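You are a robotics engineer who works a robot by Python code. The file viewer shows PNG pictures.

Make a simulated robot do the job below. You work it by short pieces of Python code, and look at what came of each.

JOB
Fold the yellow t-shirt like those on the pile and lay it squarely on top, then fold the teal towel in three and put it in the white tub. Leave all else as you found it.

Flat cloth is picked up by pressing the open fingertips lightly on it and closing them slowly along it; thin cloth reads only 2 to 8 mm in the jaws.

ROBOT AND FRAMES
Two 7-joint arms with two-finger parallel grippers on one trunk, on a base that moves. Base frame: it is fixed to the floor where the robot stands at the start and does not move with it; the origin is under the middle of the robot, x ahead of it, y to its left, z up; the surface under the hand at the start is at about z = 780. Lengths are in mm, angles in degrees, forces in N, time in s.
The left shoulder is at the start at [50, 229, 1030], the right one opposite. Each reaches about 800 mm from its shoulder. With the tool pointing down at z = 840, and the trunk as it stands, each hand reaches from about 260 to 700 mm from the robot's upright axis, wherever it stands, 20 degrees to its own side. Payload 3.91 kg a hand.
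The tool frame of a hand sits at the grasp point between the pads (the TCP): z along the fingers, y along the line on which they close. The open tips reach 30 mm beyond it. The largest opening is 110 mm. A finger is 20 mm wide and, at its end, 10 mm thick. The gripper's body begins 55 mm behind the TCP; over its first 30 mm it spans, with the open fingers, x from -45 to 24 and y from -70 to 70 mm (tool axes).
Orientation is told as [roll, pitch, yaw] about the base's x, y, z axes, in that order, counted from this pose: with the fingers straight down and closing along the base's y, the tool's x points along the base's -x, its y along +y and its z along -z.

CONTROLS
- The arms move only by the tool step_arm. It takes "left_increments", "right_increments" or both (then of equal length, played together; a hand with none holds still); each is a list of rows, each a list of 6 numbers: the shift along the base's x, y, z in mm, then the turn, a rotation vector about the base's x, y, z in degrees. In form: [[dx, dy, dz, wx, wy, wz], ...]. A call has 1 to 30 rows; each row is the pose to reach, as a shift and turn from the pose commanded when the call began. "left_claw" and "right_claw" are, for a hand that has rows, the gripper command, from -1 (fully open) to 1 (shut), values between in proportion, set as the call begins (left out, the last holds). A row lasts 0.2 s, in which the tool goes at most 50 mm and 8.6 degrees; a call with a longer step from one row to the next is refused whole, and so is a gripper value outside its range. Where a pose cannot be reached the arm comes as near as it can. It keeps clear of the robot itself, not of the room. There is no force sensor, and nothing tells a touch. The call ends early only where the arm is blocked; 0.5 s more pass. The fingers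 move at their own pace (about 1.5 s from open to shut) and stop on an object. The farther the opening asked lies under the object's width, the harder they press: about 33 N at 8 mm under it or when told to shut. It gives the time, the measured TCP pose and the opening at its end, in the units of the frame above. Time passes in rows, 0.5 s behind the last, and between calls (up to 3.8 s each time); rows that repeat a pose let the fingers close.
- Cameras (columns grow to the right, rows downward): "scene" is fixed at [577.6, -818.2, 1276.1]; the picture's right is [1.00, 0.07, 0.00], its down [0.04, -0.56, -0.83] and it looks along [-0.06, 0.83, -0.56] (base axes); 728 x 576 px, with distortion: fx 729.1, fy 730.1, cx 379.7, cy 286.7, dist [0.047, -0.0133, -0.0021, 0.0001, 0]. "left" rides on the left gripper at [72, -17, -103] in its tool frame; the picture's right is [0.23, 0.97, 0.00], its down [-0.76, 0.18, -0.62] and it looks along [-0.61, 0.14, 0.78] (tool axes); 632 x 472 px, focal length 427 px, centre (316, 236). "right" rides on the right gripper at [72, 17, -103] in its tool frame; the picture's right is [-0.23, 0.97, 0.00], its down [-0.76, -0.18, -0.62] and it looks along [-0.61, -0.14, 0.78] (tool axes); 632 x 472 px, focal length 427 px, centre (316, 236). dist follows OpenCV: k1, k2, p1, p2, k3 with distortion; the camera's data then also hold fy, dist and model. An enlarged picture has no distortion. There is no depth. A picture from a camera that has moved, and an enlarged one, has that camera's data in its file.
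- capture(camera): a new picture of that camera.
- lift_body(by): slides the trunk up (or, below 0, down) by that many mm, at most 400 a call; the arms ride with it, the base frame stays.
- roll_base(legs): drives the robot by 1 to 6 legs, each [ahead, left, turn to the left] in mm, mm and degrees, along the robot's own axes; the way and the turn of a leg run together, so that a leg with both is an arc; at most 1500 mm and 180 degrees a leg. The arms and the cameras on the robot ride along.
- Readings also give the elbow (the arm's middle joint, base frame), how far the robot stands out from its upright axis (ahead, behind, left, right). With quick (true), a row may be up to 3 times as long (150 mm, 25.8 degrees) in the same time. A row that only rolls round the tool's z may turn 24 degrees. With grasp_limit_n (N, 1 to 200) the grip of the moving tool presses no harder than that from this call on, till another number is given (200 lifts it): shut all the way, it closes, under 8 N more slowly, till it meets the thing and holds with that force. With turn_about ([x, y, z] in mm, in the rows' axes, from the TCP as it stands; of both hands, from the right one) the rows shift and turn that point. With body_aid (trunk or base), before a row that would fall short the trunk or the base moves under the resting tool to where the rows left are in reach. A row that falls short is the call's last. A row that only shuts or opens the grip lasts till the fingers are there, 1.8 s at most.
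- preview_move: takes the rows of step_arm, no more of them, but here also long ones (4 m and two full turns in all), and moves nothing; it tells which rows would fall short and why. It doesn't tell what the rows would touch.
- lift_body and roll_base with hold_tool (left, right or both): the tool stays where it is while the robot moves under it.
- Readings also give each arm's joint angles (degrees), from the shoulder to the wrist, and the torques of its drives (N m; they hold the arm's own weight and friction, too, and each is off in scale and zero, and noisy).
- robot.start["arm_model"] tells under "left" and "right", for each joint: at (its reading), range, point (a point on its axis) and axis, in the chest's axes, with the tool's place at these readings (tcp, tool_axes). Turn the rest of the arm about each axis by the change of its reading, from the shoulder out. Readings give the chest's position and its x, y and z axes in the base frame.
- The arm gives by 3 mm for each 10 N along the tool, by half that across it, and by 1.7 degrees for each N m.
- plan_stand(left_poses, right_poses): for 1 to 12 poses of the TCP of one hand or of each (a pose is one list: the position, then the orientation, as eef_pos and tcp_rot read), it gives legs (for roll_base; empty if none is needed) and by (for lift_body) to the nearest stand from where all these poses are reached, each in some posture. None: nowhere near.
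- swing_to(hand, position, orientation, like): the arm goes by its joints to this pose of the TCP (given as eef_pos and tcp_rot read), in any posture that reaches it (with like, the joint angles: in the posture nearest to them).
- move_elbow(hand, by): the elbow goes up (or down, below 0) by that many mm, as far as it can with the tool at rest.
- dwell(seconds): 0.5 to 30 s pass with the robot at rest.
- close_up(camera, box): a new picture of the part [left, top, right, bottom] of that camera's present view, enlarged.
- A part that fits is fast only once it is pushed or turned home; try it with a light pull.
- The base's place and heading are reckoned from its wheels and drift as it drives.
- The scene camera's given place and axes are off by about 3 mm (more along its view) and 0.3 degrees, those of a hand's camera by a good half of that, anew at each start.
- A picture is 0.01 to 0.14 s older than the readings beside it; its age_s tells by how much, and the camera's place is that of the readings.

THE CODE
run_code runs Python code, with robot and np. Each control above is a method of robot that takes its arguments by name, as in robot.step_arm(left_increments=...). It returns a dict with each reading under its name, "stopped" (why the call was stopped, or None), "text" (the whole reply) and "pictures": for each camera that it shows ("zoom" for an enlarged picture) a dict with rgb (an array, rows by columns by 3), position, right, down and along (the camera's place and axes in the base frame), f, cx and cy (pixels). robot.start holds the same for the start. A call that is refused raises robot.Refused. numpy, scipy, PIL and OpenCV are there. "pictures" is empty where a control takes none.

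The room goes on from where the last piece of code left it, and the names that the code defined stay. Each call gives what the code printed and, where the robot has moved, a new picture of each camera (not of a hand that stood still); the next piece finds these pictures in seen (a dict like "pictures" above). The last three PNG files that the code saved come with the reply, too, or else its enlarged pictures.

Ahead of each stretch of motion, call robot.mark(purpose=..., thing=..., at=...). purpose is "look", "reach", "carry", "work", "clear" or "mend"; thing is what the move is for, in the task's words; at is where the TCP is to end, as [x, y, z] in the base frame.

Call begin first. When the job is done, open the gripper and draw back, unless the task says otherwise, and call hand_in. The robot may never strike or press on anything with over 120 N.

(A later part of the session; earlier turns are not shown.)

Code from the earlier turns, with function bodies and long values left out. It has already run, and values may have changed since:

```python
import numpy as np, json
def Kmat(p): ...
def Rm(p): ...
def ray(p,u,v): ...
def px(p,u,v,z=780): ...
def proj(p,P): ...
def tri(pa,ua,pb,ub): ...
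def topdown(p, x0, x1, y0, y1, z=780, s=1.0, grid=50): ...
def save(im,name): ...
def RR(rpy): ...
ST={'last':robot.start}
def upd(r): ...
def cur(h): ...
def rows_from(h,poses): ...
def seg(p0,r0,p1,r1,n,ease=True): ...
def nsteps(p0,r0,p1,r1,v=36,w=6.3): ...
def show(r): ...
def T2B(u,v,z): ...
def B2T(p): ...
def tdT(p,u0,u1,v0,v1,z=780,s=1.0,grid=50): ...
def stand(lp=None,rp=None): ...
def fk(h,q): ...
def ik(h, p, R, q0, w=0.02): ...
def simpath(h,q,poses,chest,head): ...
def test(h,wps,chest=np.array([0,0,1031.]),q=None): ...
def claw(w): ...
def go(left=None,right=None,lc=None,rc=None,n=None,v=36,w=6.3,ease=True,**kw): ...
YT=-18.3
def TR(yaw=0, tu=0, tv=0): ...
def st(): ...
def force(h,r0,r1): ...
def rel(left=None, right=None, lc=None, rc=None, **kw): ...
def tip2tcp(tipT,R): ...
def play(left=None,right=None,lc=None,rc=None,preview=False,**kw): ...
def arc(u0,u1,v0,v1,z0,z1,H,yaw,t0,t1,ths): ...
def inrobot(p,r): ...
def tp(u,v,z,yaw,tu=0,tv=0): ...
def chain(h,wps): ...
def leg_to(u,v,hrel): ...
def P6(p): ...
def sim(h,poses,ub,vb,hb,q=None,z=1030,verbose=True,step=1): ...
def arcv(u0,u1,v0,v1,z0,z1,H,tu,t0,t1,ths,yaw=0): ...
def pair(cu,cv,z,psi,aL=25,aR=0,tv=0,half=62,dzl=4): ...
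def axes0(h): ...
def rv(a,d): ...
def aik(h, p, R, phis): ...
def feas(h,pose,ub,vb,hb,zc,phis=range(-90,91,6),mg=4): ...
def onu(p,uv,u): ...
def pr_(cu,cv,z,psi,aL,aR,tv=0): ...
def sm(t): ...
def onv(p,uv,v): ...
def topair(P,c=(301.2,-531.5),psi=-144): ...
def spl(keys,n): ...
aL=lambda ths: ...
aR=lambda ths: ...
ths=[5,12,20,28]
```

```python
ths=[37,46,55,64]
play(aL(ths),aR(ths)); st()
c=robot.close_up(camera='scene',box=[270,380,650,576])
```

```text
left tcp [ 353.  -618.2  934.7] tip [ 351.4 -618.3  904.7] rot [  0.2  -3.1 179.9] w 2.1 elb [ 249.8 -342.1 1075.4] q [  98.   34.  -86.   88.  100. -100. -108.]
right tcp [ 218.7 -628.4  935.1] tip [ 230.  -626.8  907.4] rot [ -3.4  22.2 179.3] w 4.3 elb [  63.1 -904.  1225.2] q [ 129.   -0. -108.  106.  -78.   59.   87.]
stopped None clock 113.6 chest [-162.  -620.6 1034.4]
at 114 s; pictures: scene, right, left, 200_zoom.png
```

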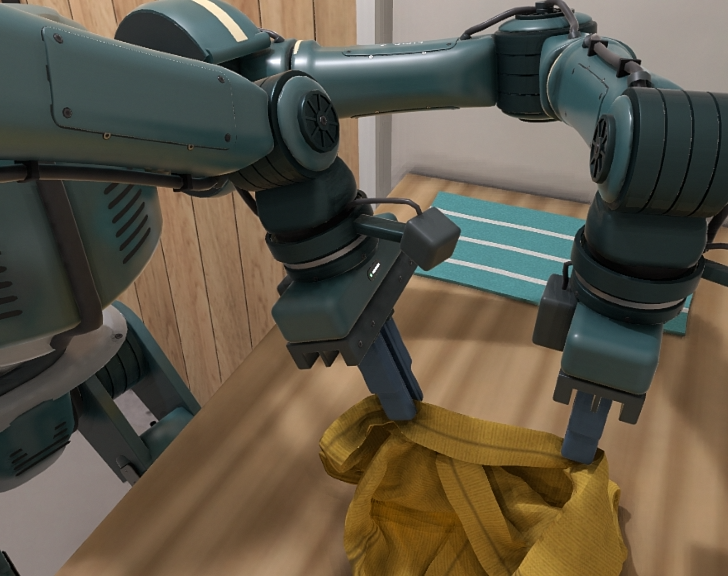

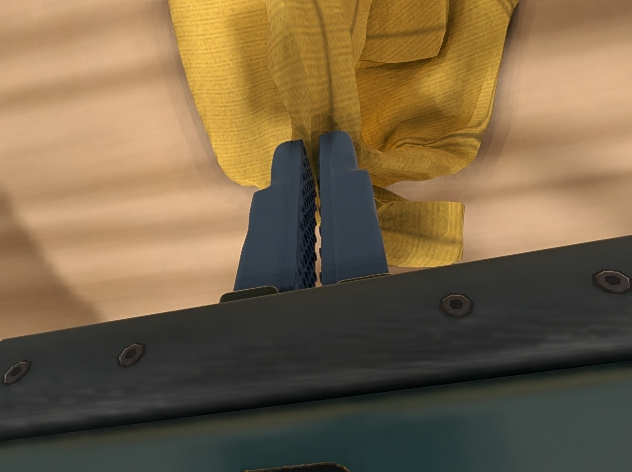

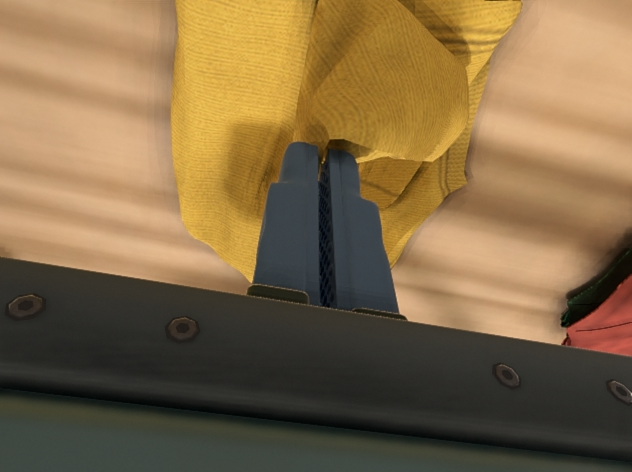

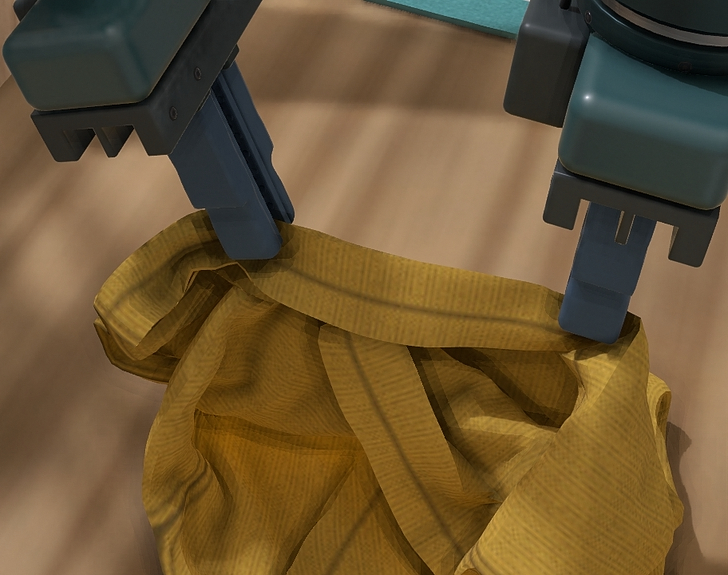

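```python
pl=aL([56,48,40,33,27,22,18]); pr=aR([56,48,39,30,21,12])+[tp(232,-727,797,-180,22)]
play(pl,pr); st()
pr=chain('right',[(tp(231,-729,801,-180,22),1),(tp(228,-731,812,-180,22),1),(tp(215,-735,845,-180,20),1),(tp(195,-742,880,-180,16),2)])
play(None,pr,rc=40); st()
```

```text
left tcp [ 356.5 -704.8  856.4] tip [ 355.  -704.7  826.4] rot [  -0.2   -2.9 -179.9] w 2.1 elb [ 262.1 -423.4 1045.9] q [  92.   19.  -91.   76.   95.  -91. -106.]
right tcp [ 218.2 -726.   822.3] tip [ 229.5 -726.1  794.5] rot [   0.2   22.1 -179.7] w 4.3 elb [  77.3 -951.6 1185.1] q [ 120.    7. -126.  117. -100.   50.   95.]
stopped None clock 116.3 chest [-162.1 -620.3 1034.9]
left tcp [ 356.8 -704.5  856.6] tip [ 355.4 -704.3  826.6] rot [ -0.3  -2.8 180. ] w 2.1 elb [ 260.1 -422.6 1041.2] q [  92.   19.  -91.   76.   95.  -91. -106.]
right tcp [ 190.4 -742.6  909.1] tip [ 198.7 -742.4  880.3] rot [  -0.3   16.  -179.9] w 40.4 elb [  27.  -994.3 1221.5] q [ 130.   17. -117.  120.  -78.   58.   78.]
stopped None clock 118.6 chest [-162.  -620.3 1034.2]
at 119 s; pictures: scene, right, left
```

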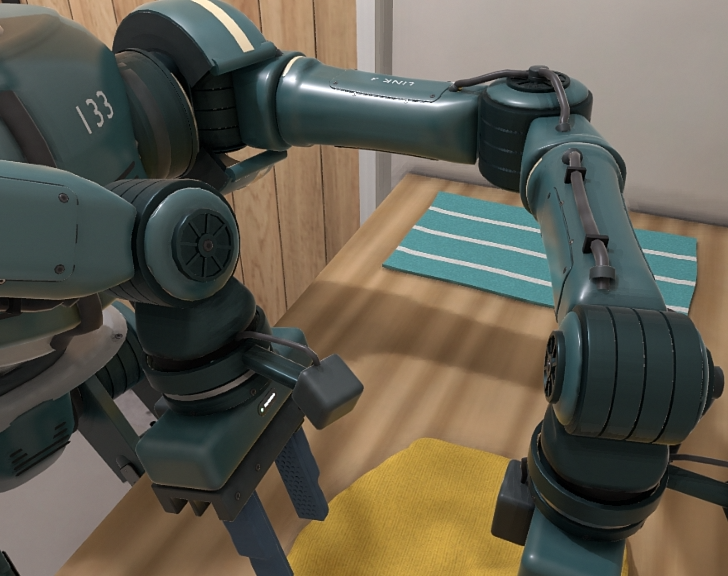

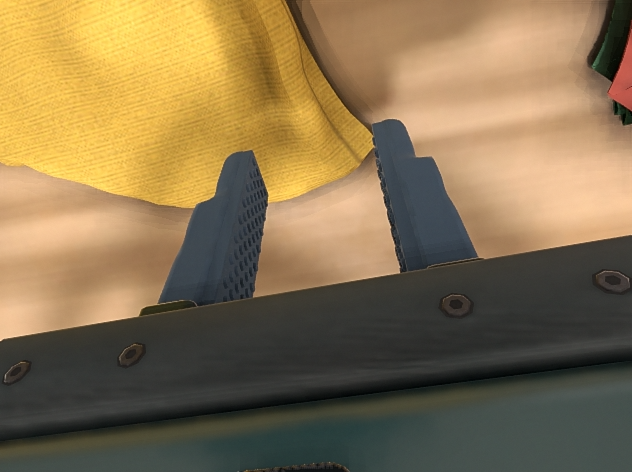

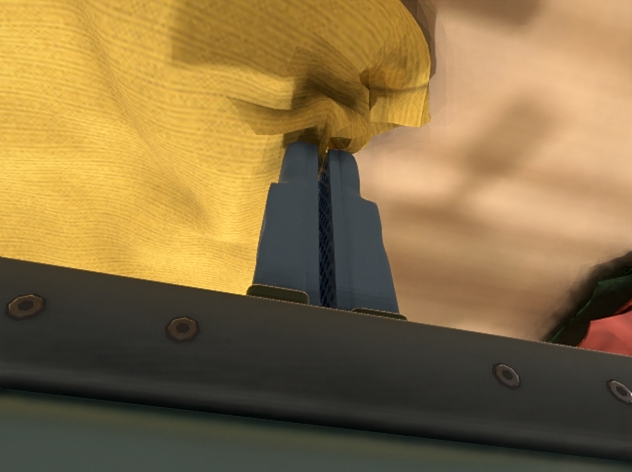

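```python
R18=seen['right']
a=robot.close_up(camera='right',box=[190,0,430,220])['pictures']['zoom']; save(a['rgb'],'a.png')
save(tdT(R18,100,300,-820,-560,s=3.5,z=788,grid=20),'td_r.png')
print('pile corner',B2T(px(R18,627,124,z=785)),'green tip',B2T(px(R18,590,66,z=792)))
```

```text
pile corner [ 164.5 -899.5  785. ] green tip [ 199.  -876.9  792. ]
at 119 s; pictures: a.png, td_r.png
```

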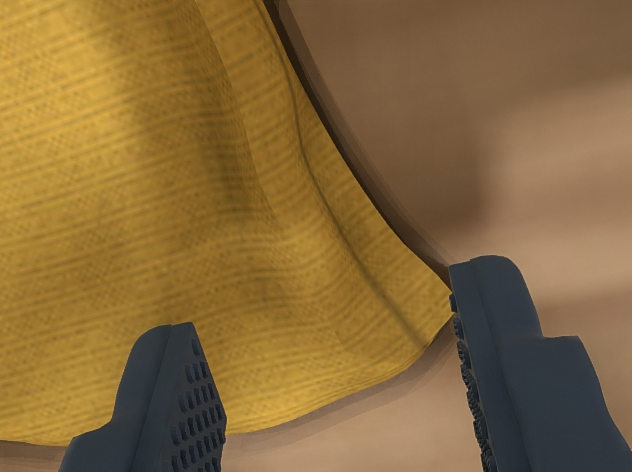

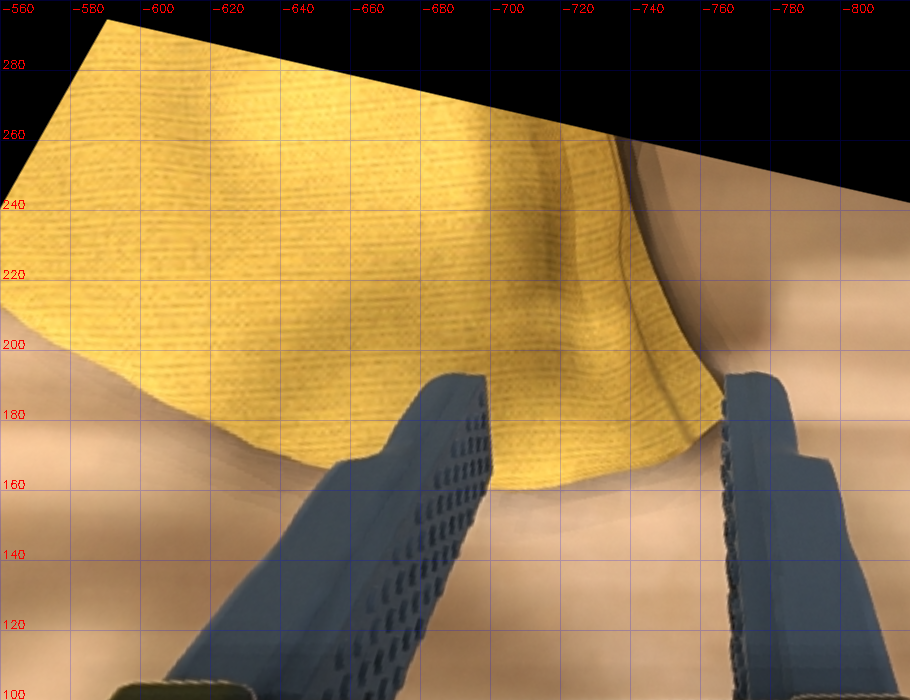

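```python
robot.mark(purpose='mend',thing='yellow t-shirt, take the hem corner alone',at=list(tp(186,-744,783,-180,10)[0]))
ra=ST['last']
pr=chain('right',[(tp(186,-744,825,-180,11),2),(tp(186,-744,795,-180,10),2),(tp(186,-744,781,-180,10),2)])
rb=play(None,pr,rc=32); st(); print(force('right',ra,rb))
```

```text
left tcp [ 357.8 -704.9  857.7] tip [ 356.4 -704.7  827.7] rot [ -0.4  -2.8 180. ] w 2.1 elb [ 260.1 -422.6 1041.2] q [  92.   19.  -91.   76.   95.  -91. -106.]
right tcp [ 179.3 -742.1  813.5] tip [ 184.4 -742.2  783.9] rot [  0.    9.8 179.6] w 32.1 elb [  67.3 -971.6 1177.5] q [ 120.   11. -125.  118.  -86.   51.   84.]
stopped None clock 120.2 chest [-161.2 -619.6 1035.1]
[3.5 1.6 2.6]
at 120 s; pictures: scene, right
```

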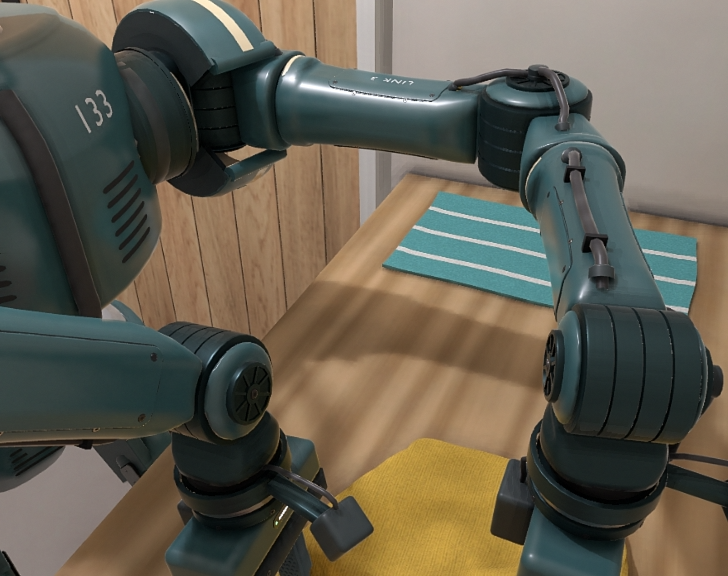

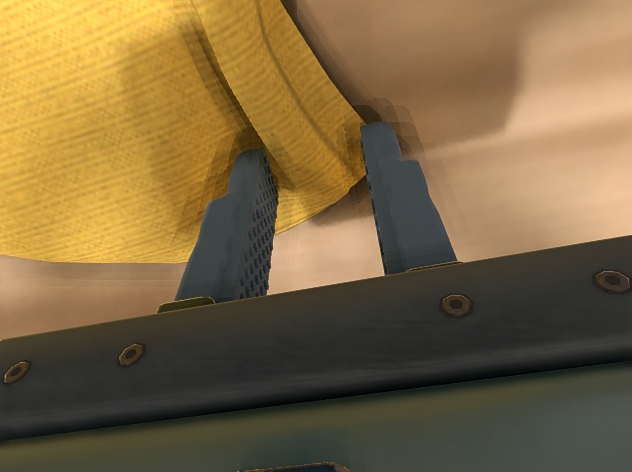

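```python
rel(right=[[0,1,-1.5]],rc=18)
r=rel(right=[[0,1,0],[0,1,0]],rc=0); print(r['right_grip_width'])
if r['right_grip_width']>1.5:
    aR=lambda ths: arcv(184.4,178,-740,-352,783.5,795,138,10,0,8,ths,-180)
    aL=lambda ths: arcv(354.8,354,-713.5,-378,786,794,130,-3,0,0,ths,-180)
    play(aL([19,21,25,31,38,46,55,64]),aR([5,12,20,29,38,47,56,65])); st()
    c=robot.close_up(camera='scene',box=[230,380,650,576])
```

```text
3.4
left tcp [ 356.5 -620.4  933.2] tip [ 354.8 -620.4  903.2] rot [ -0.1  -3.3 180. ] w 2.1 elb [ 251.5 -347.3 1075.3] q [  98.   33.  -86.   86.   99. -100. -108.]
right tcp [ 177.9 -631.   940.5] tip [ 182.9 -629.7  911. ] rot [ -2.6   9.6 179.8] w 3.2 elb [  61.3 -911.1 1222.6] q [ 129.    1. -106.  106.  -64.   64.   79.]
stopped None clock 124.6 chest [-160.6 -619.7 1034.6]
at 125 s; pictures: scene, right, left, 211_zoom.png
```

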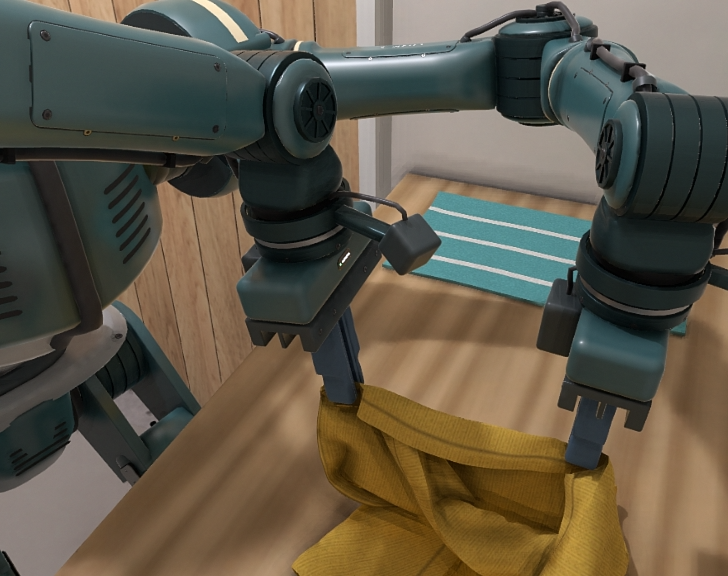

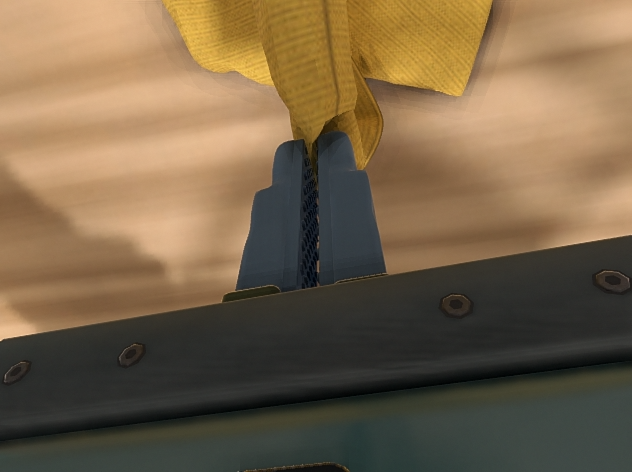

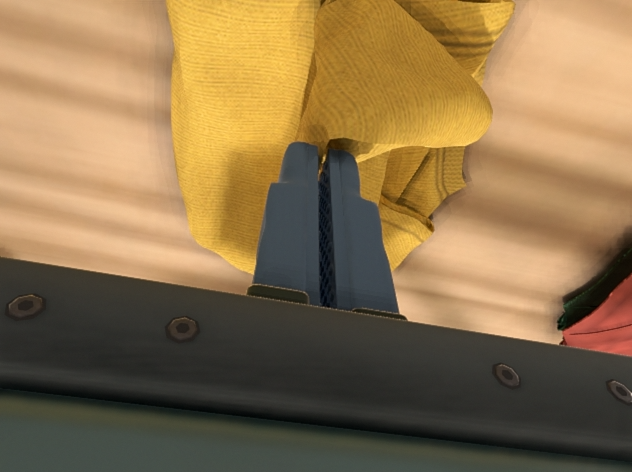

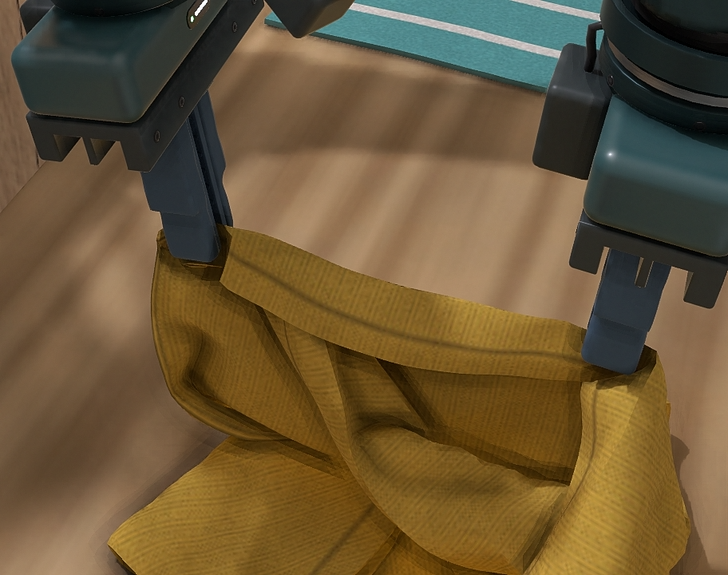

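```python
lg=leg_to(-152,-562,6); print(lg)
r=upd(robot.roll_base(legs=[lg],hold_tool='both')); st(); x,y,h=r['robot x, y, heading']; print(B2T([x,y,0]),h-YT)
ths=np.arange(72,181,9)
aR=lambda ths: arcv(184.4,172,-740,-352,783.5,795,138,10,0,-8,ths,-180)
aL=lambda ths: arcv(354.8,354,-713.5,-370,786,794,130,-3,0,0,ths,-180)
play(aL(ths),aR(ths),preview=True)
ql,_=sim('left',aL(ths[::3]),*B2T(r['chest position'])[:2],h-YT,z=1033); qr,_=sim('right',aR(ths[::3]),*B2T(r['chest position'])[:2],h-YT,z=1033)
```

```text
[1.49642637171118, 60.240466804887774, 22.599999999999998]
left tcp [ 356.1 -621.2  933.5] tip [ 354.4 -621.4  903.5] rot [   0.3   -3.2 -179.9] w 2.1 elb [ 174.1 -397.2 1081.2] q [  99.  -15.  -85.   43.   97. -100. -127.]
right tcp [ 178.1 -633.2  939.3] tip [ 183.2 -631.8  909.8] rot [ -2.6   9.7 180. ] w 3.2 elb [ 114.1 -921.7 1232.4] q [ 139.   34. -119.  132.  -67.   65.   91.]
stopped None clock 129.3 chest [-156.  -560.2 1034.1]
[-158.8 -558.5    0. ] 5.9
every row is in reach
left tcp [ 356.1 -594.8  942.4] q [  99.  -10.  -85.   49.   97. -101. -126.] err 0.0 0.0 elb [ 174. -369. 1085.] wr [ 366. -595. 1132.]
left tcp [ 355.9 -514.9  949. ] q [  99.    5.  -84.   63.   98. -102. -126.] err 0.0 0.0 elb [ 174. -290. 1085.] wr [ 366. -515. 1139.]
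left tcp [ 355.7 -440.8  927.5] q [  97.   17.  -85.   73.   97. -101. -129.] err 0.0 0.0 elb [ 161. -225. 1071.] wr [ 366. -441. 1117.]
left tcp [ 355.6 -388.7  882.5] q [  93.   25.  -87.   78.   94.  -97. -133.] err 0.0 0.0 elb [ 146. -185. 1048.] wr [ 366. -389. 1072.]
left tcp [ 355.6 -370.   824. ] q [  87.   28.  -90.   79.   90.  -91. -135.] err 0.0 0.0 elb [ 139. -172. 1021.] wr [ 366. -370. 1014.]
right tcp [ 174.9 -604.3  948.2] q [ 140.   24. -116.  126.  -63.   69.   93.] err 0.0 0.0 elb [ 122. -871. 1249.] wr [ 142. -594. 1135.]
right tcp [ 172.  -513.4  955.9] q [ 137.    7. -111.  111.  -58.   71.   96.] err 0.0 0.0 elb [ 135. -778. 1255.] wr [ 139. -499. 1142.]
right tcp [ 169.4 -429.1  933.7] q [ 132.  -10. -110.   95.  -57.   72.   97.] err 0.0 0.0 elb [ 137. -690. 1231.] wr [ 136. -411. 1120.]
right tcp [ 167.5 -369.6  886.4] q [ 126.  -23. -113.   81.  -57.   72.   97.] err 0.0 0.0 elb [ 133. -624. 1190.] wr [ 135. -347. 1072.]
right tcp [ 166.8 -347.8  824.3] q [ 95. -23. -98.  74. -91.  91. 103.] err 0.0 0.0 elb [ 178. -616. 1053.] wr [ 134. -322. 1010.]
at 129 s; pictures: scene
```

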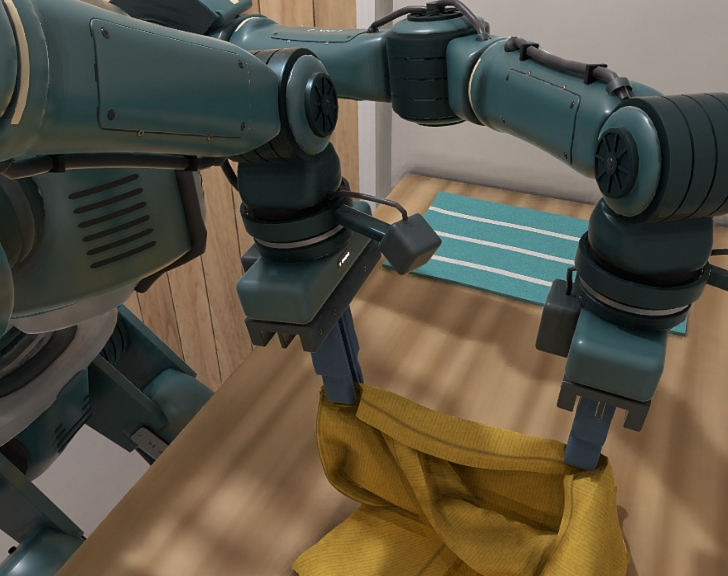

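```python
aR=lambda ths: arcv(200,152,-745,-338,783.5,793,138,10,-8,10,ths,-180)
aL=lambda ths: arcv(358,342,-722,-345,786,793,130,-3,0,0,ths,-180)
ths=np.arange(72,181,9)
play(aL(ths),aR(ths),preview=True)
play(aL(ths),aR(ths)); st()
```

```text
every row is in reach
left tcp [ 342.7 -343.5  821.8] tip [ 341.  -343.5  791.8] rot [   0.    -3.2 -179.9] w 2.1 elb [ 125.6 -147.  1019.9] q [  87.   33.  -89.   83.   90.  -91. -136.]
right tcp [ 148.4 -342.7  819.6] tip [ 153.6 -337.5  790.5] rot [-10.2   9.9 179.4] w 3.2 elb [ 164.1 -631.4 1154.7] q [ 116.  -20. -114.   92.  -78.   52.  113.]
stopped None clock 132.9 chest [-156.1 -560.2 1034.2]
at 133 s; pictures: scene, right, left
```

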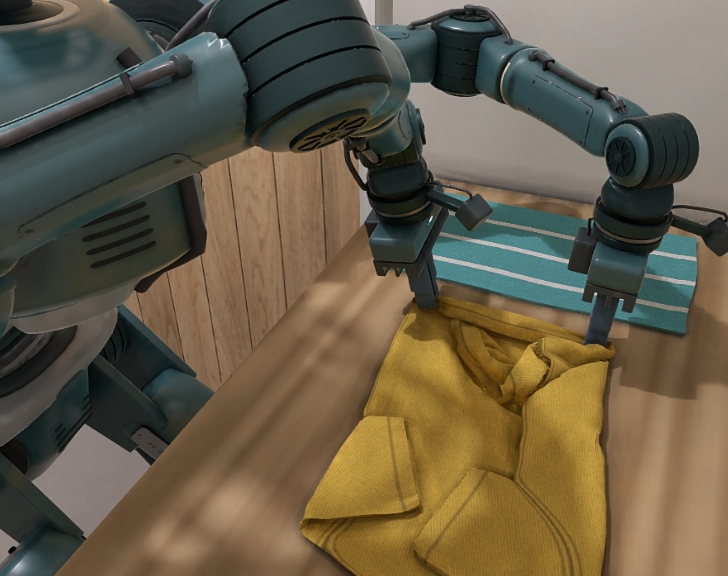

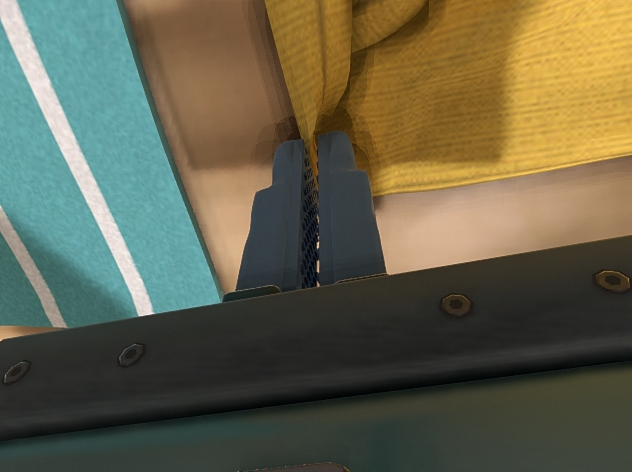

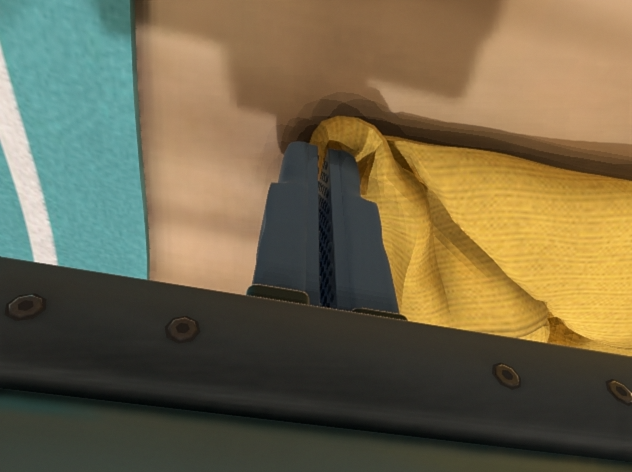

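```python
S19=seen['scene']
a=robot.close_up(camera='scene',box=[290,280,660,576])['pictures']['zoom']; save(a['rgb'],'a.png')
b=robot.close_up(camera='scene',box=[400,280,630,440])['pictures']['zoom']; save(b['rgb'],'b.png')
save(tdT(S19,60,460,-760,-240,s=2.2,z=787,grid=20),'td_s.png')
```

```text
at 133 s; pictures: a.png, b.png, td_s.png
```

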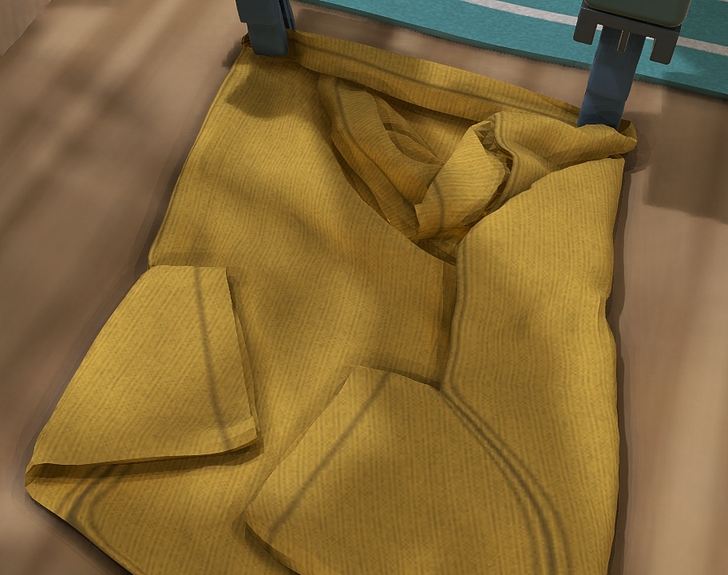

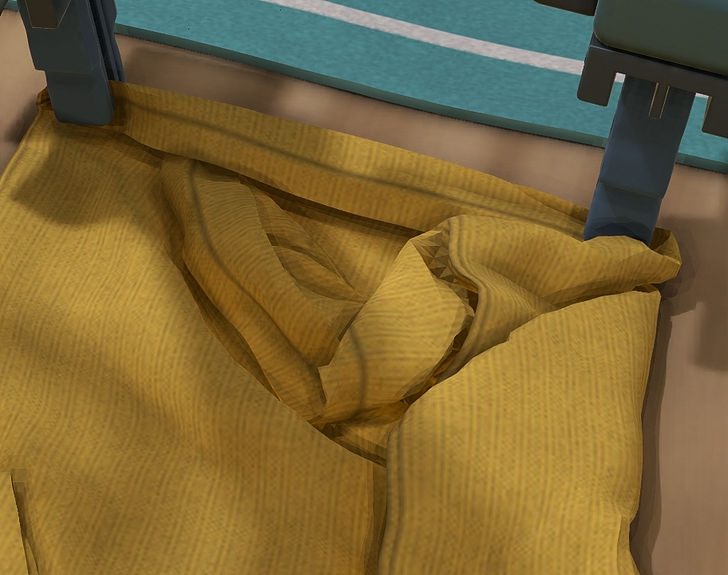

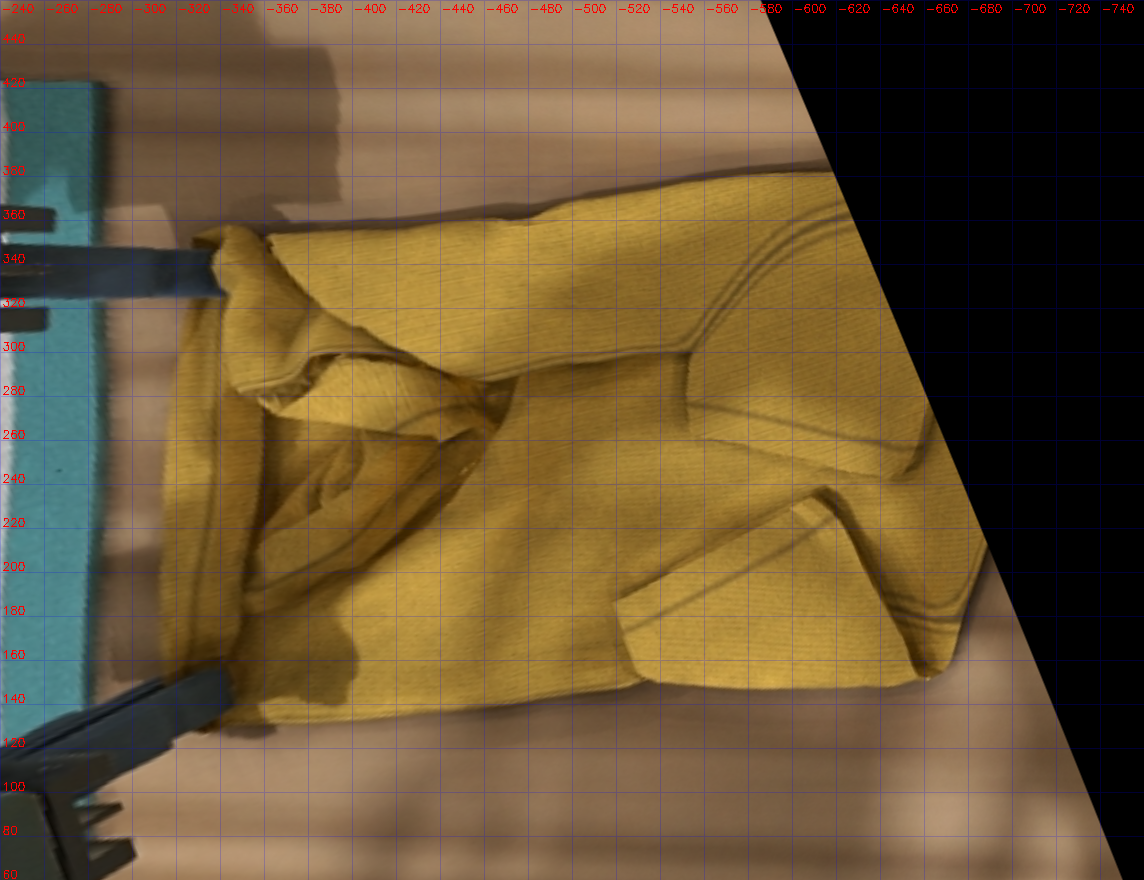

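```python
robot.mark(purpose='mend',thing='yellow t-shirt, take the far hem corner',at=list(tp(290,-375,800,-180,-14)[0]))
pl=chain('left',[(tp(341,-336,797,-180,-3),1),(tp(342,-332,812,-180,-4),1),(tp(342,-338,845,-180,-7),1),(tp(318,-372,870,-180,-13),3)])
play(pl,None,preview=True)
play(pl,None,lc=40); st()
```

```text
every row is in reach
left tcp [ 326.5 -372.8  898.3] tip [ 319.9 -372.8  869. ] rot [ -0.1 -12.6 179.9] w 39.9 elb [ 142.3 -177.3 1049.1] q [  93.   27.  -85.   78.  100. -105. -133.]
right tcp [ 148.1 -342.6  819.9] tip [ 153.2 -337.4  790.8] rot [-10.2   9.8 179.4] w 3.2 elb [ 164.1 -631.4 1154.7] q [ 116.  -20. -114.   92.  -78.   52.  113.]
stopped None clock 134.7 chest [-156.  -560.2 1034.2]
at 135 s; pictures: scene, left
```

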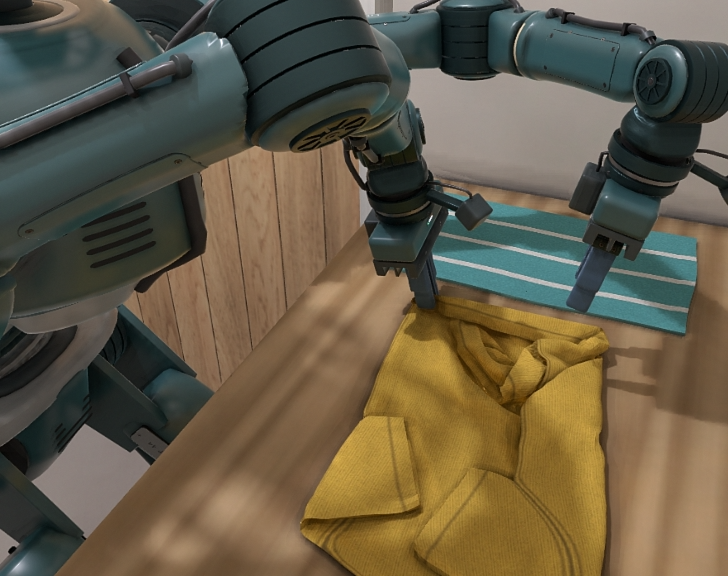

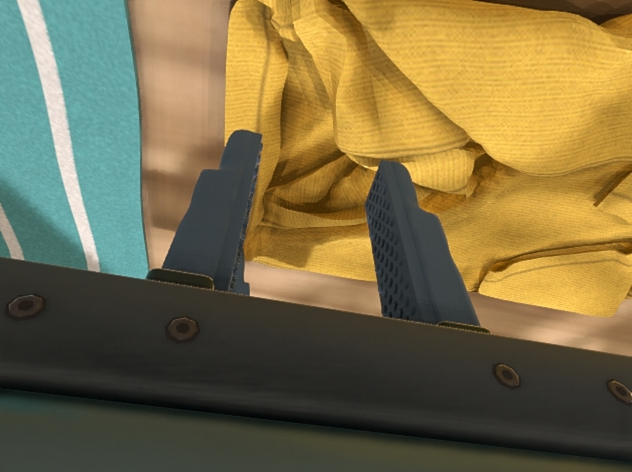

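```python
S20=seen['scene'];L20=seen['left']
za=robot.close_up(camera='left',box=[240,0,520,210])['pictures']['zoom']
zs=robot.close_up(camera='scene',box=[470,310,620,428])['pictures']['zoom']
```

```text
at 135 s; pictures: 224_zoom.png, 225_zoom.png
```

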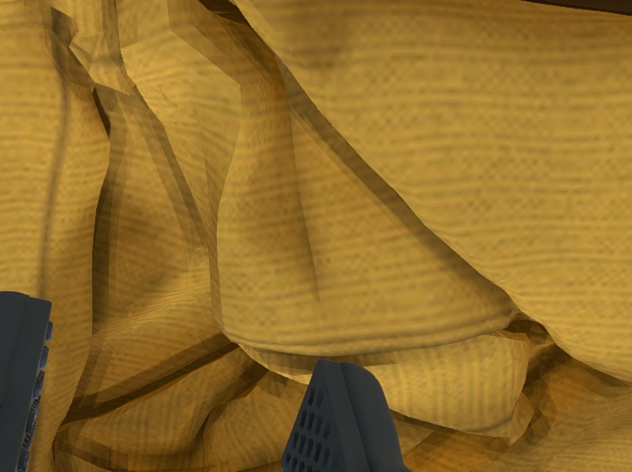

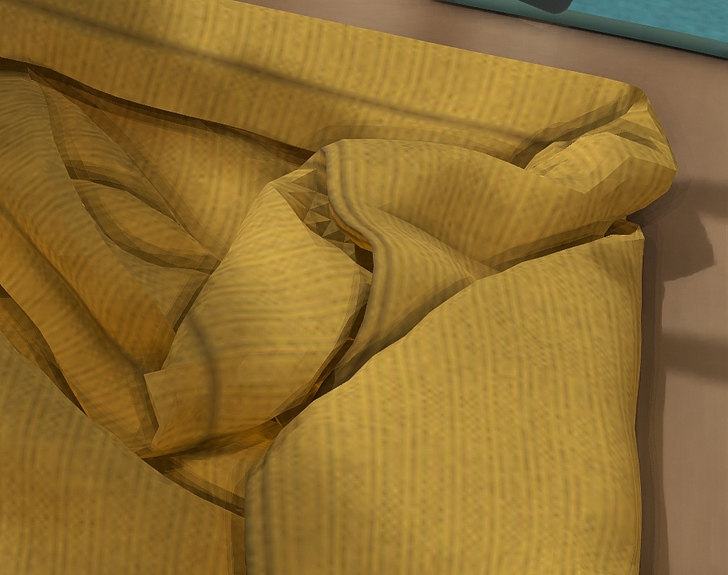

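```python
for a_,b_ in (((225,335),(328,148)),((515,318),(330,388)),((350,352),(372,250)),((515,440),(148,375)),((240,90),(520,172)),((218,220),(430,142)),((320,302),(365,208))):
    P,e=tri(za,a_,zs,b_); print(a_,b_,B2T(P),round(e,1))
```

```text
(225, 335) (328, 148) [ 283.3 -390.3  813.8] 0.9
(515, 318) (330, 388) [ 298.5 -454.3  805.8] 1.0
(350, 352) (372, 250) [ 294.5 -418.6  816.9] 9.4
(515, 440) (148, 375) [ 266.3 -470.1  810.6] 2.4
(240, 90) (520, 172) [ 327.2 -378.1  806.3] 14.0
(218, 220) (430, 142) [ 305.7 -380.8  811.7] 8.4
(320, 302) (365, 208) [ 295.6 -407.7  813.5] 3.4
at 135 s; pictures: none, as the robot has not moved
```

```python
pl=chain('left',[(tp(300,-391,835,-180,-14),2),(tp(293,-391,810,-180,-14),2),(tp(291,-391,797,-180,-14),2)])
play(pl,None,preview=True)
play(pl,None,lc=35); st()
za=robot.close_up(camera='left',box=[180,30,480,255])
```

```text
every row is in reach
left tcp [ 295.9 -392.1  827.3] tip [ 288.6 -392.1  798.2] rot [  0. -14. 180.] w 35.1 elb [ 138.  -168.9 1016.1] q [  86.   28.  -88.   85.   98.  -98. -128.]
right tcp [ 148.1 -342.6  819.9] tip [ 153.2 -337.4  790.8] rot [-10.2   9.8 179.4] w 3.2 elb [ 164.1 -631.4 1154.7] q [ 116.  -20. -114.   92.  -78.   52.  113.]
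stopped None clock 136.2 chest [-156.  -560.2 1034. ]
at 136 s; pictures: scene, left, 228_zoom.png
```

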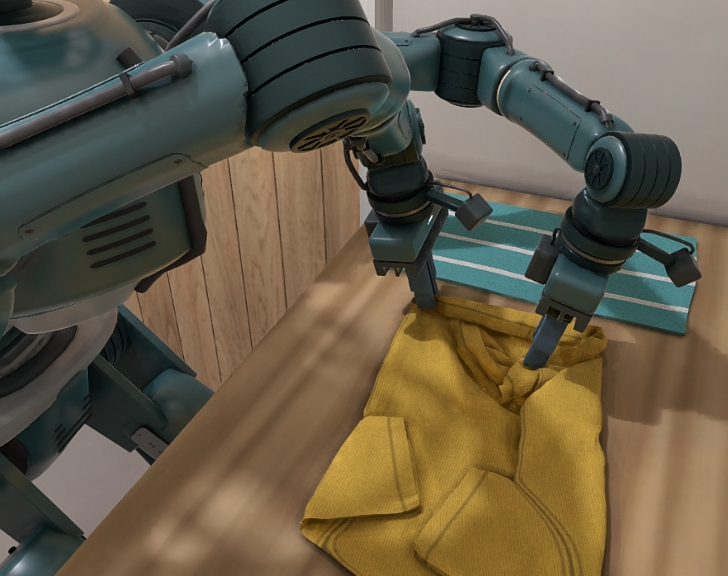

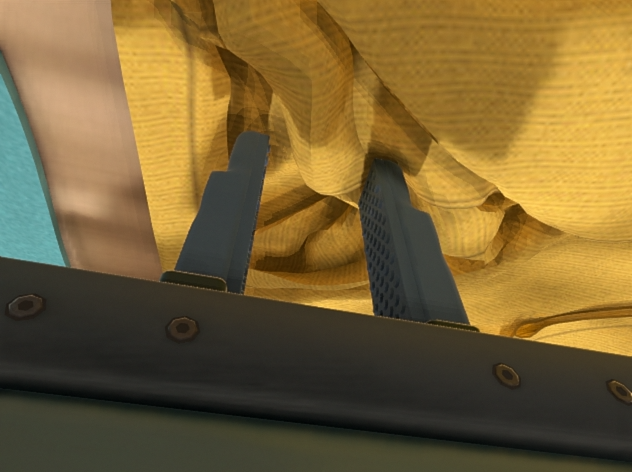

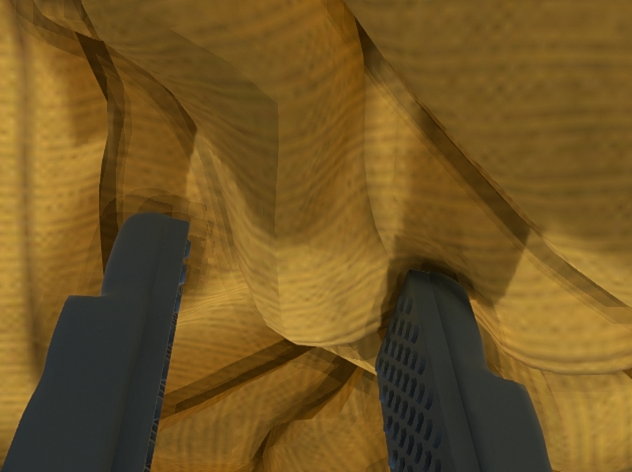

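```python
rel(left=[[0,-4,-3]],lc=20)
r=rel(left=[[0,-4,0],[0,-4,0]],lc=0); print(r['left_grip_width'])
if r['left_grip_width']>1.5:
    pl=chain('left',[(tp(296,-394,820,-180,-14),2),(tp(340,-378,865,-180,-10),3),(tp(410,-365,872,-180,0),3)])
    play(pl,None); st()
```

```text
2.9
left tcp [ 409.9 -364.2  903. ] tip [ 409.6 -364.3  873. ] rot [   0.2   -0.5 -179.9] w 2.9 elb [ 156.4 -206.6 1061.5] q [  94.   20.  -86.   62.   91.  -97. -144.]
right tcp [ 148.6 -342.7  819.9] tip [ 153.8 -337.4  790.8] rot [-10.2   9.9 179.3] w 3.2 elb [ 164.1 -631.4 1154.7] q [ 116.  -20. -114.   92.  -78.   52.  113.]
stopped None clock 139.7 chest [-156.1 -560.2 1034.2]
at 140 s; pictures: scene, left
```

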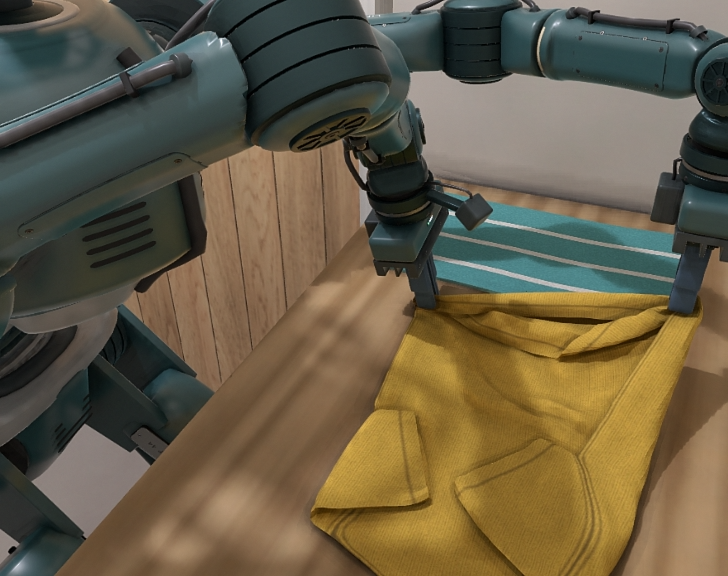

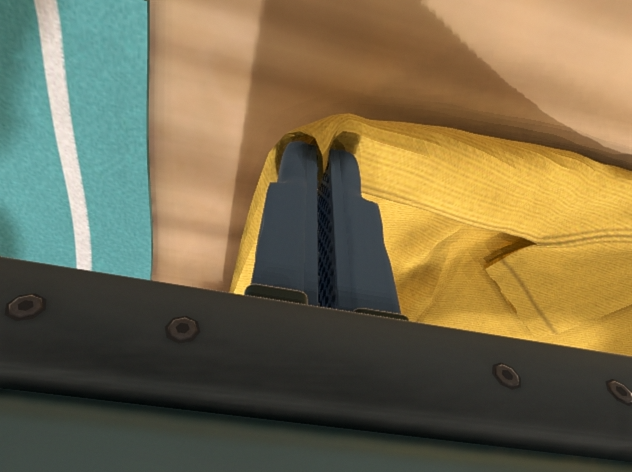

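```python
pl=chain('left',[(tp(440,-372,885,-180,4),3),(tp(449,-374,888,-180,6),2)])
pr=chain('right',[(tp(152,-354,860,-180,8,7),3),(tp(148,-364,885,-180,6,5),2)])
play(pl,pr,preview=True)
play(pl,pr); st()
c=robot.close_up(camera='scene',box=[300,210,728,576])
```

```text
every row is in reach
left tcp [ 446.1 -378.2  919. ] tip [ 449.2 -378.2  889.2] rot [  0.   6. 180.] w 2.8 elb [ 166.8 -233.9 1069.2] q [  96.   16.  -87.   54.   89.  -92. -148.]
right tcp [ 147.6 -367.1  918.9] tip [ 150.9 -364.5  889.2] rot [ -5.    6.3 179.4] w 3.2 elb [ 163.9 -670.9 1192.1] q [ 122.  -13. -103.   91.  -64.   68.  103.]
stopped None clock 141.5 chest [-155.5 -560.9 1034.4]
at 142 s; pictures: scene, right, left, 236_zoom.png
```

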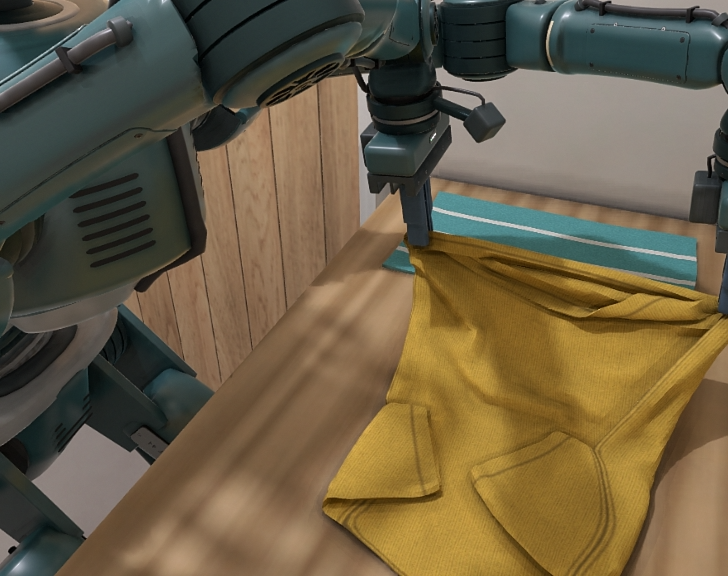

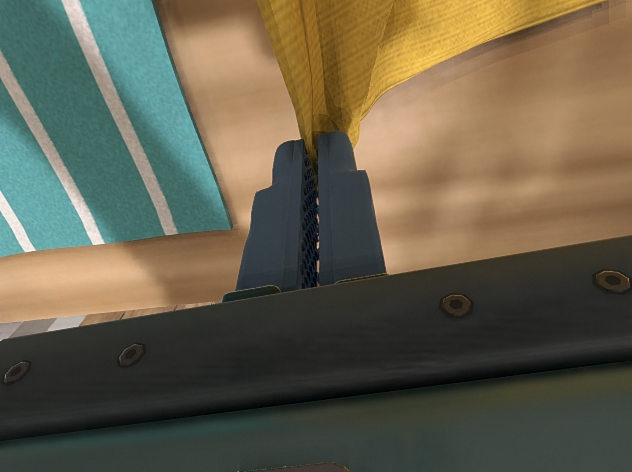

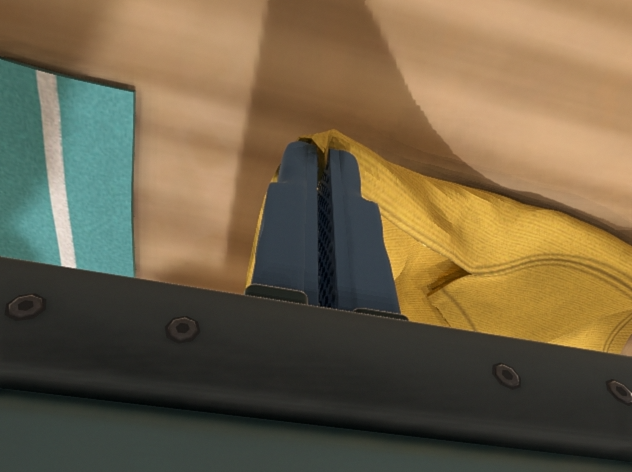

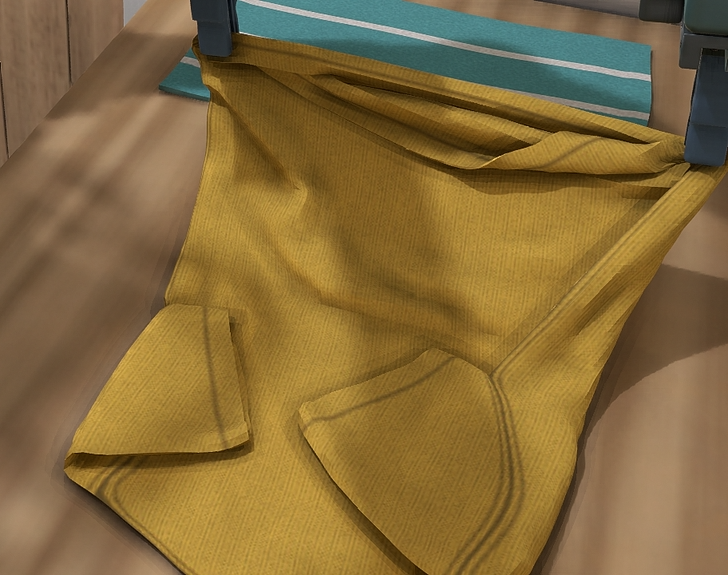

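```python
S21=seen['scene']
save(tdT(S21,100,480,-760,-400,s=2.5,z=787,grid=20),'td_s.png')
print('near armpit',B2T(px(S21,388,402,z=785)),'far armpit',B2T(px(S21,596,447,z=792)))
```

```text
near armpit [ 164.7 -502.9  785. ] far armpit [ 359.9 -493.   792. ]
at 142 s; pictures: td_s.png
```

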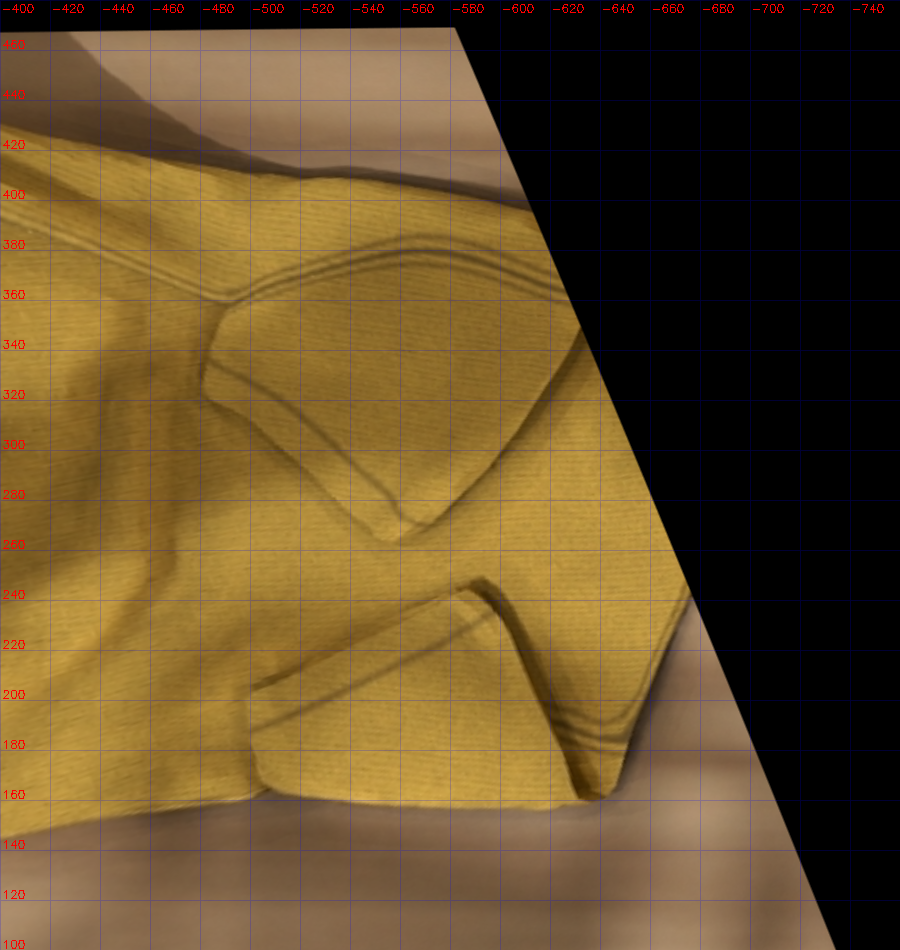

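```python
pl=chain('left',[(tp(458,-345,860,-180,7),2),(tp(466,-318,820,-180,8),2),(tp(468,-308,794,-180,8),2)])
pr=chain('right',[(tp(159,-335,858,-180,5,7),2),(tp(166,-310,818,-180,4,9),2),(tp(168,-302,792,-180,4,10),2)])
play(pl,pr,preview=True)
play(pl,pr); st()
robot.mark(purpose='clear',thing='yellow t-shirt',at=list(tp(430,-380,900,-180,5)[0]))
pl=chain('left',[(tp(468,-306,800,-180,8),1),(tp(468,-304,815,-180,8),1),(tp(466,-308,845,-180,8),1),(tp(430,-400,900,-180,3),3)])
pr=chain('right',[(tp(168,-299,798,-180,4,10),1),(tp(168,-297,813,-180,4,10),1),(tp(170,-302,843,-180,5,10),1),(tp(215,-400,900,-180,12,3),3)])
play(pl,pr,lc=24,rc=24); st()
```

```text
every row is in reach
left tcp [ 464.2 -307.4  823.7] tip [ 468.4 -307.3  794. ] rot [ -0.2   8.  180. ] w 2.8 elb [ 154.9 -203.2 1019.5] q [  87.   21.  -88.   52.   83.  -82. -156.]
right tcp [ 163.7 -306.   820.5] tip [ 165.8 -300.7  791. ] rot [-10.2   4.  179.6] w 3.2 elb [ 173.1 -622.1 1108.9] q [ 107.  -22. -110.   77.  -74.   60.  101.]
stopped None clock 143.3 chest [-155.2 -560.6 1034.4]
left tcp [ 430.7 -401.9  932.1] tip [ 432.3 -402.1  902.1] rot [  0.3   3.2 179.7] w 23.7 elb [ 168.9 -242.  1073.5] q [  97.   14.  -86.   55.   91.  -96. -145.]
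right tcp [ 206.5 -402.4  928.1] tip [ 212.5 -400.9  898.7] rot [  -2.9   11.5 -179.9] w 24.1 elb [ 178.6 -702.  1190.2] q [ 121.   -6. -105.   92.  -70.   72.   98.]
stopped None clock 145.0 chest [-155.3 -559.4 1035.2]
at 145 s; pictures: scene, right, left
```

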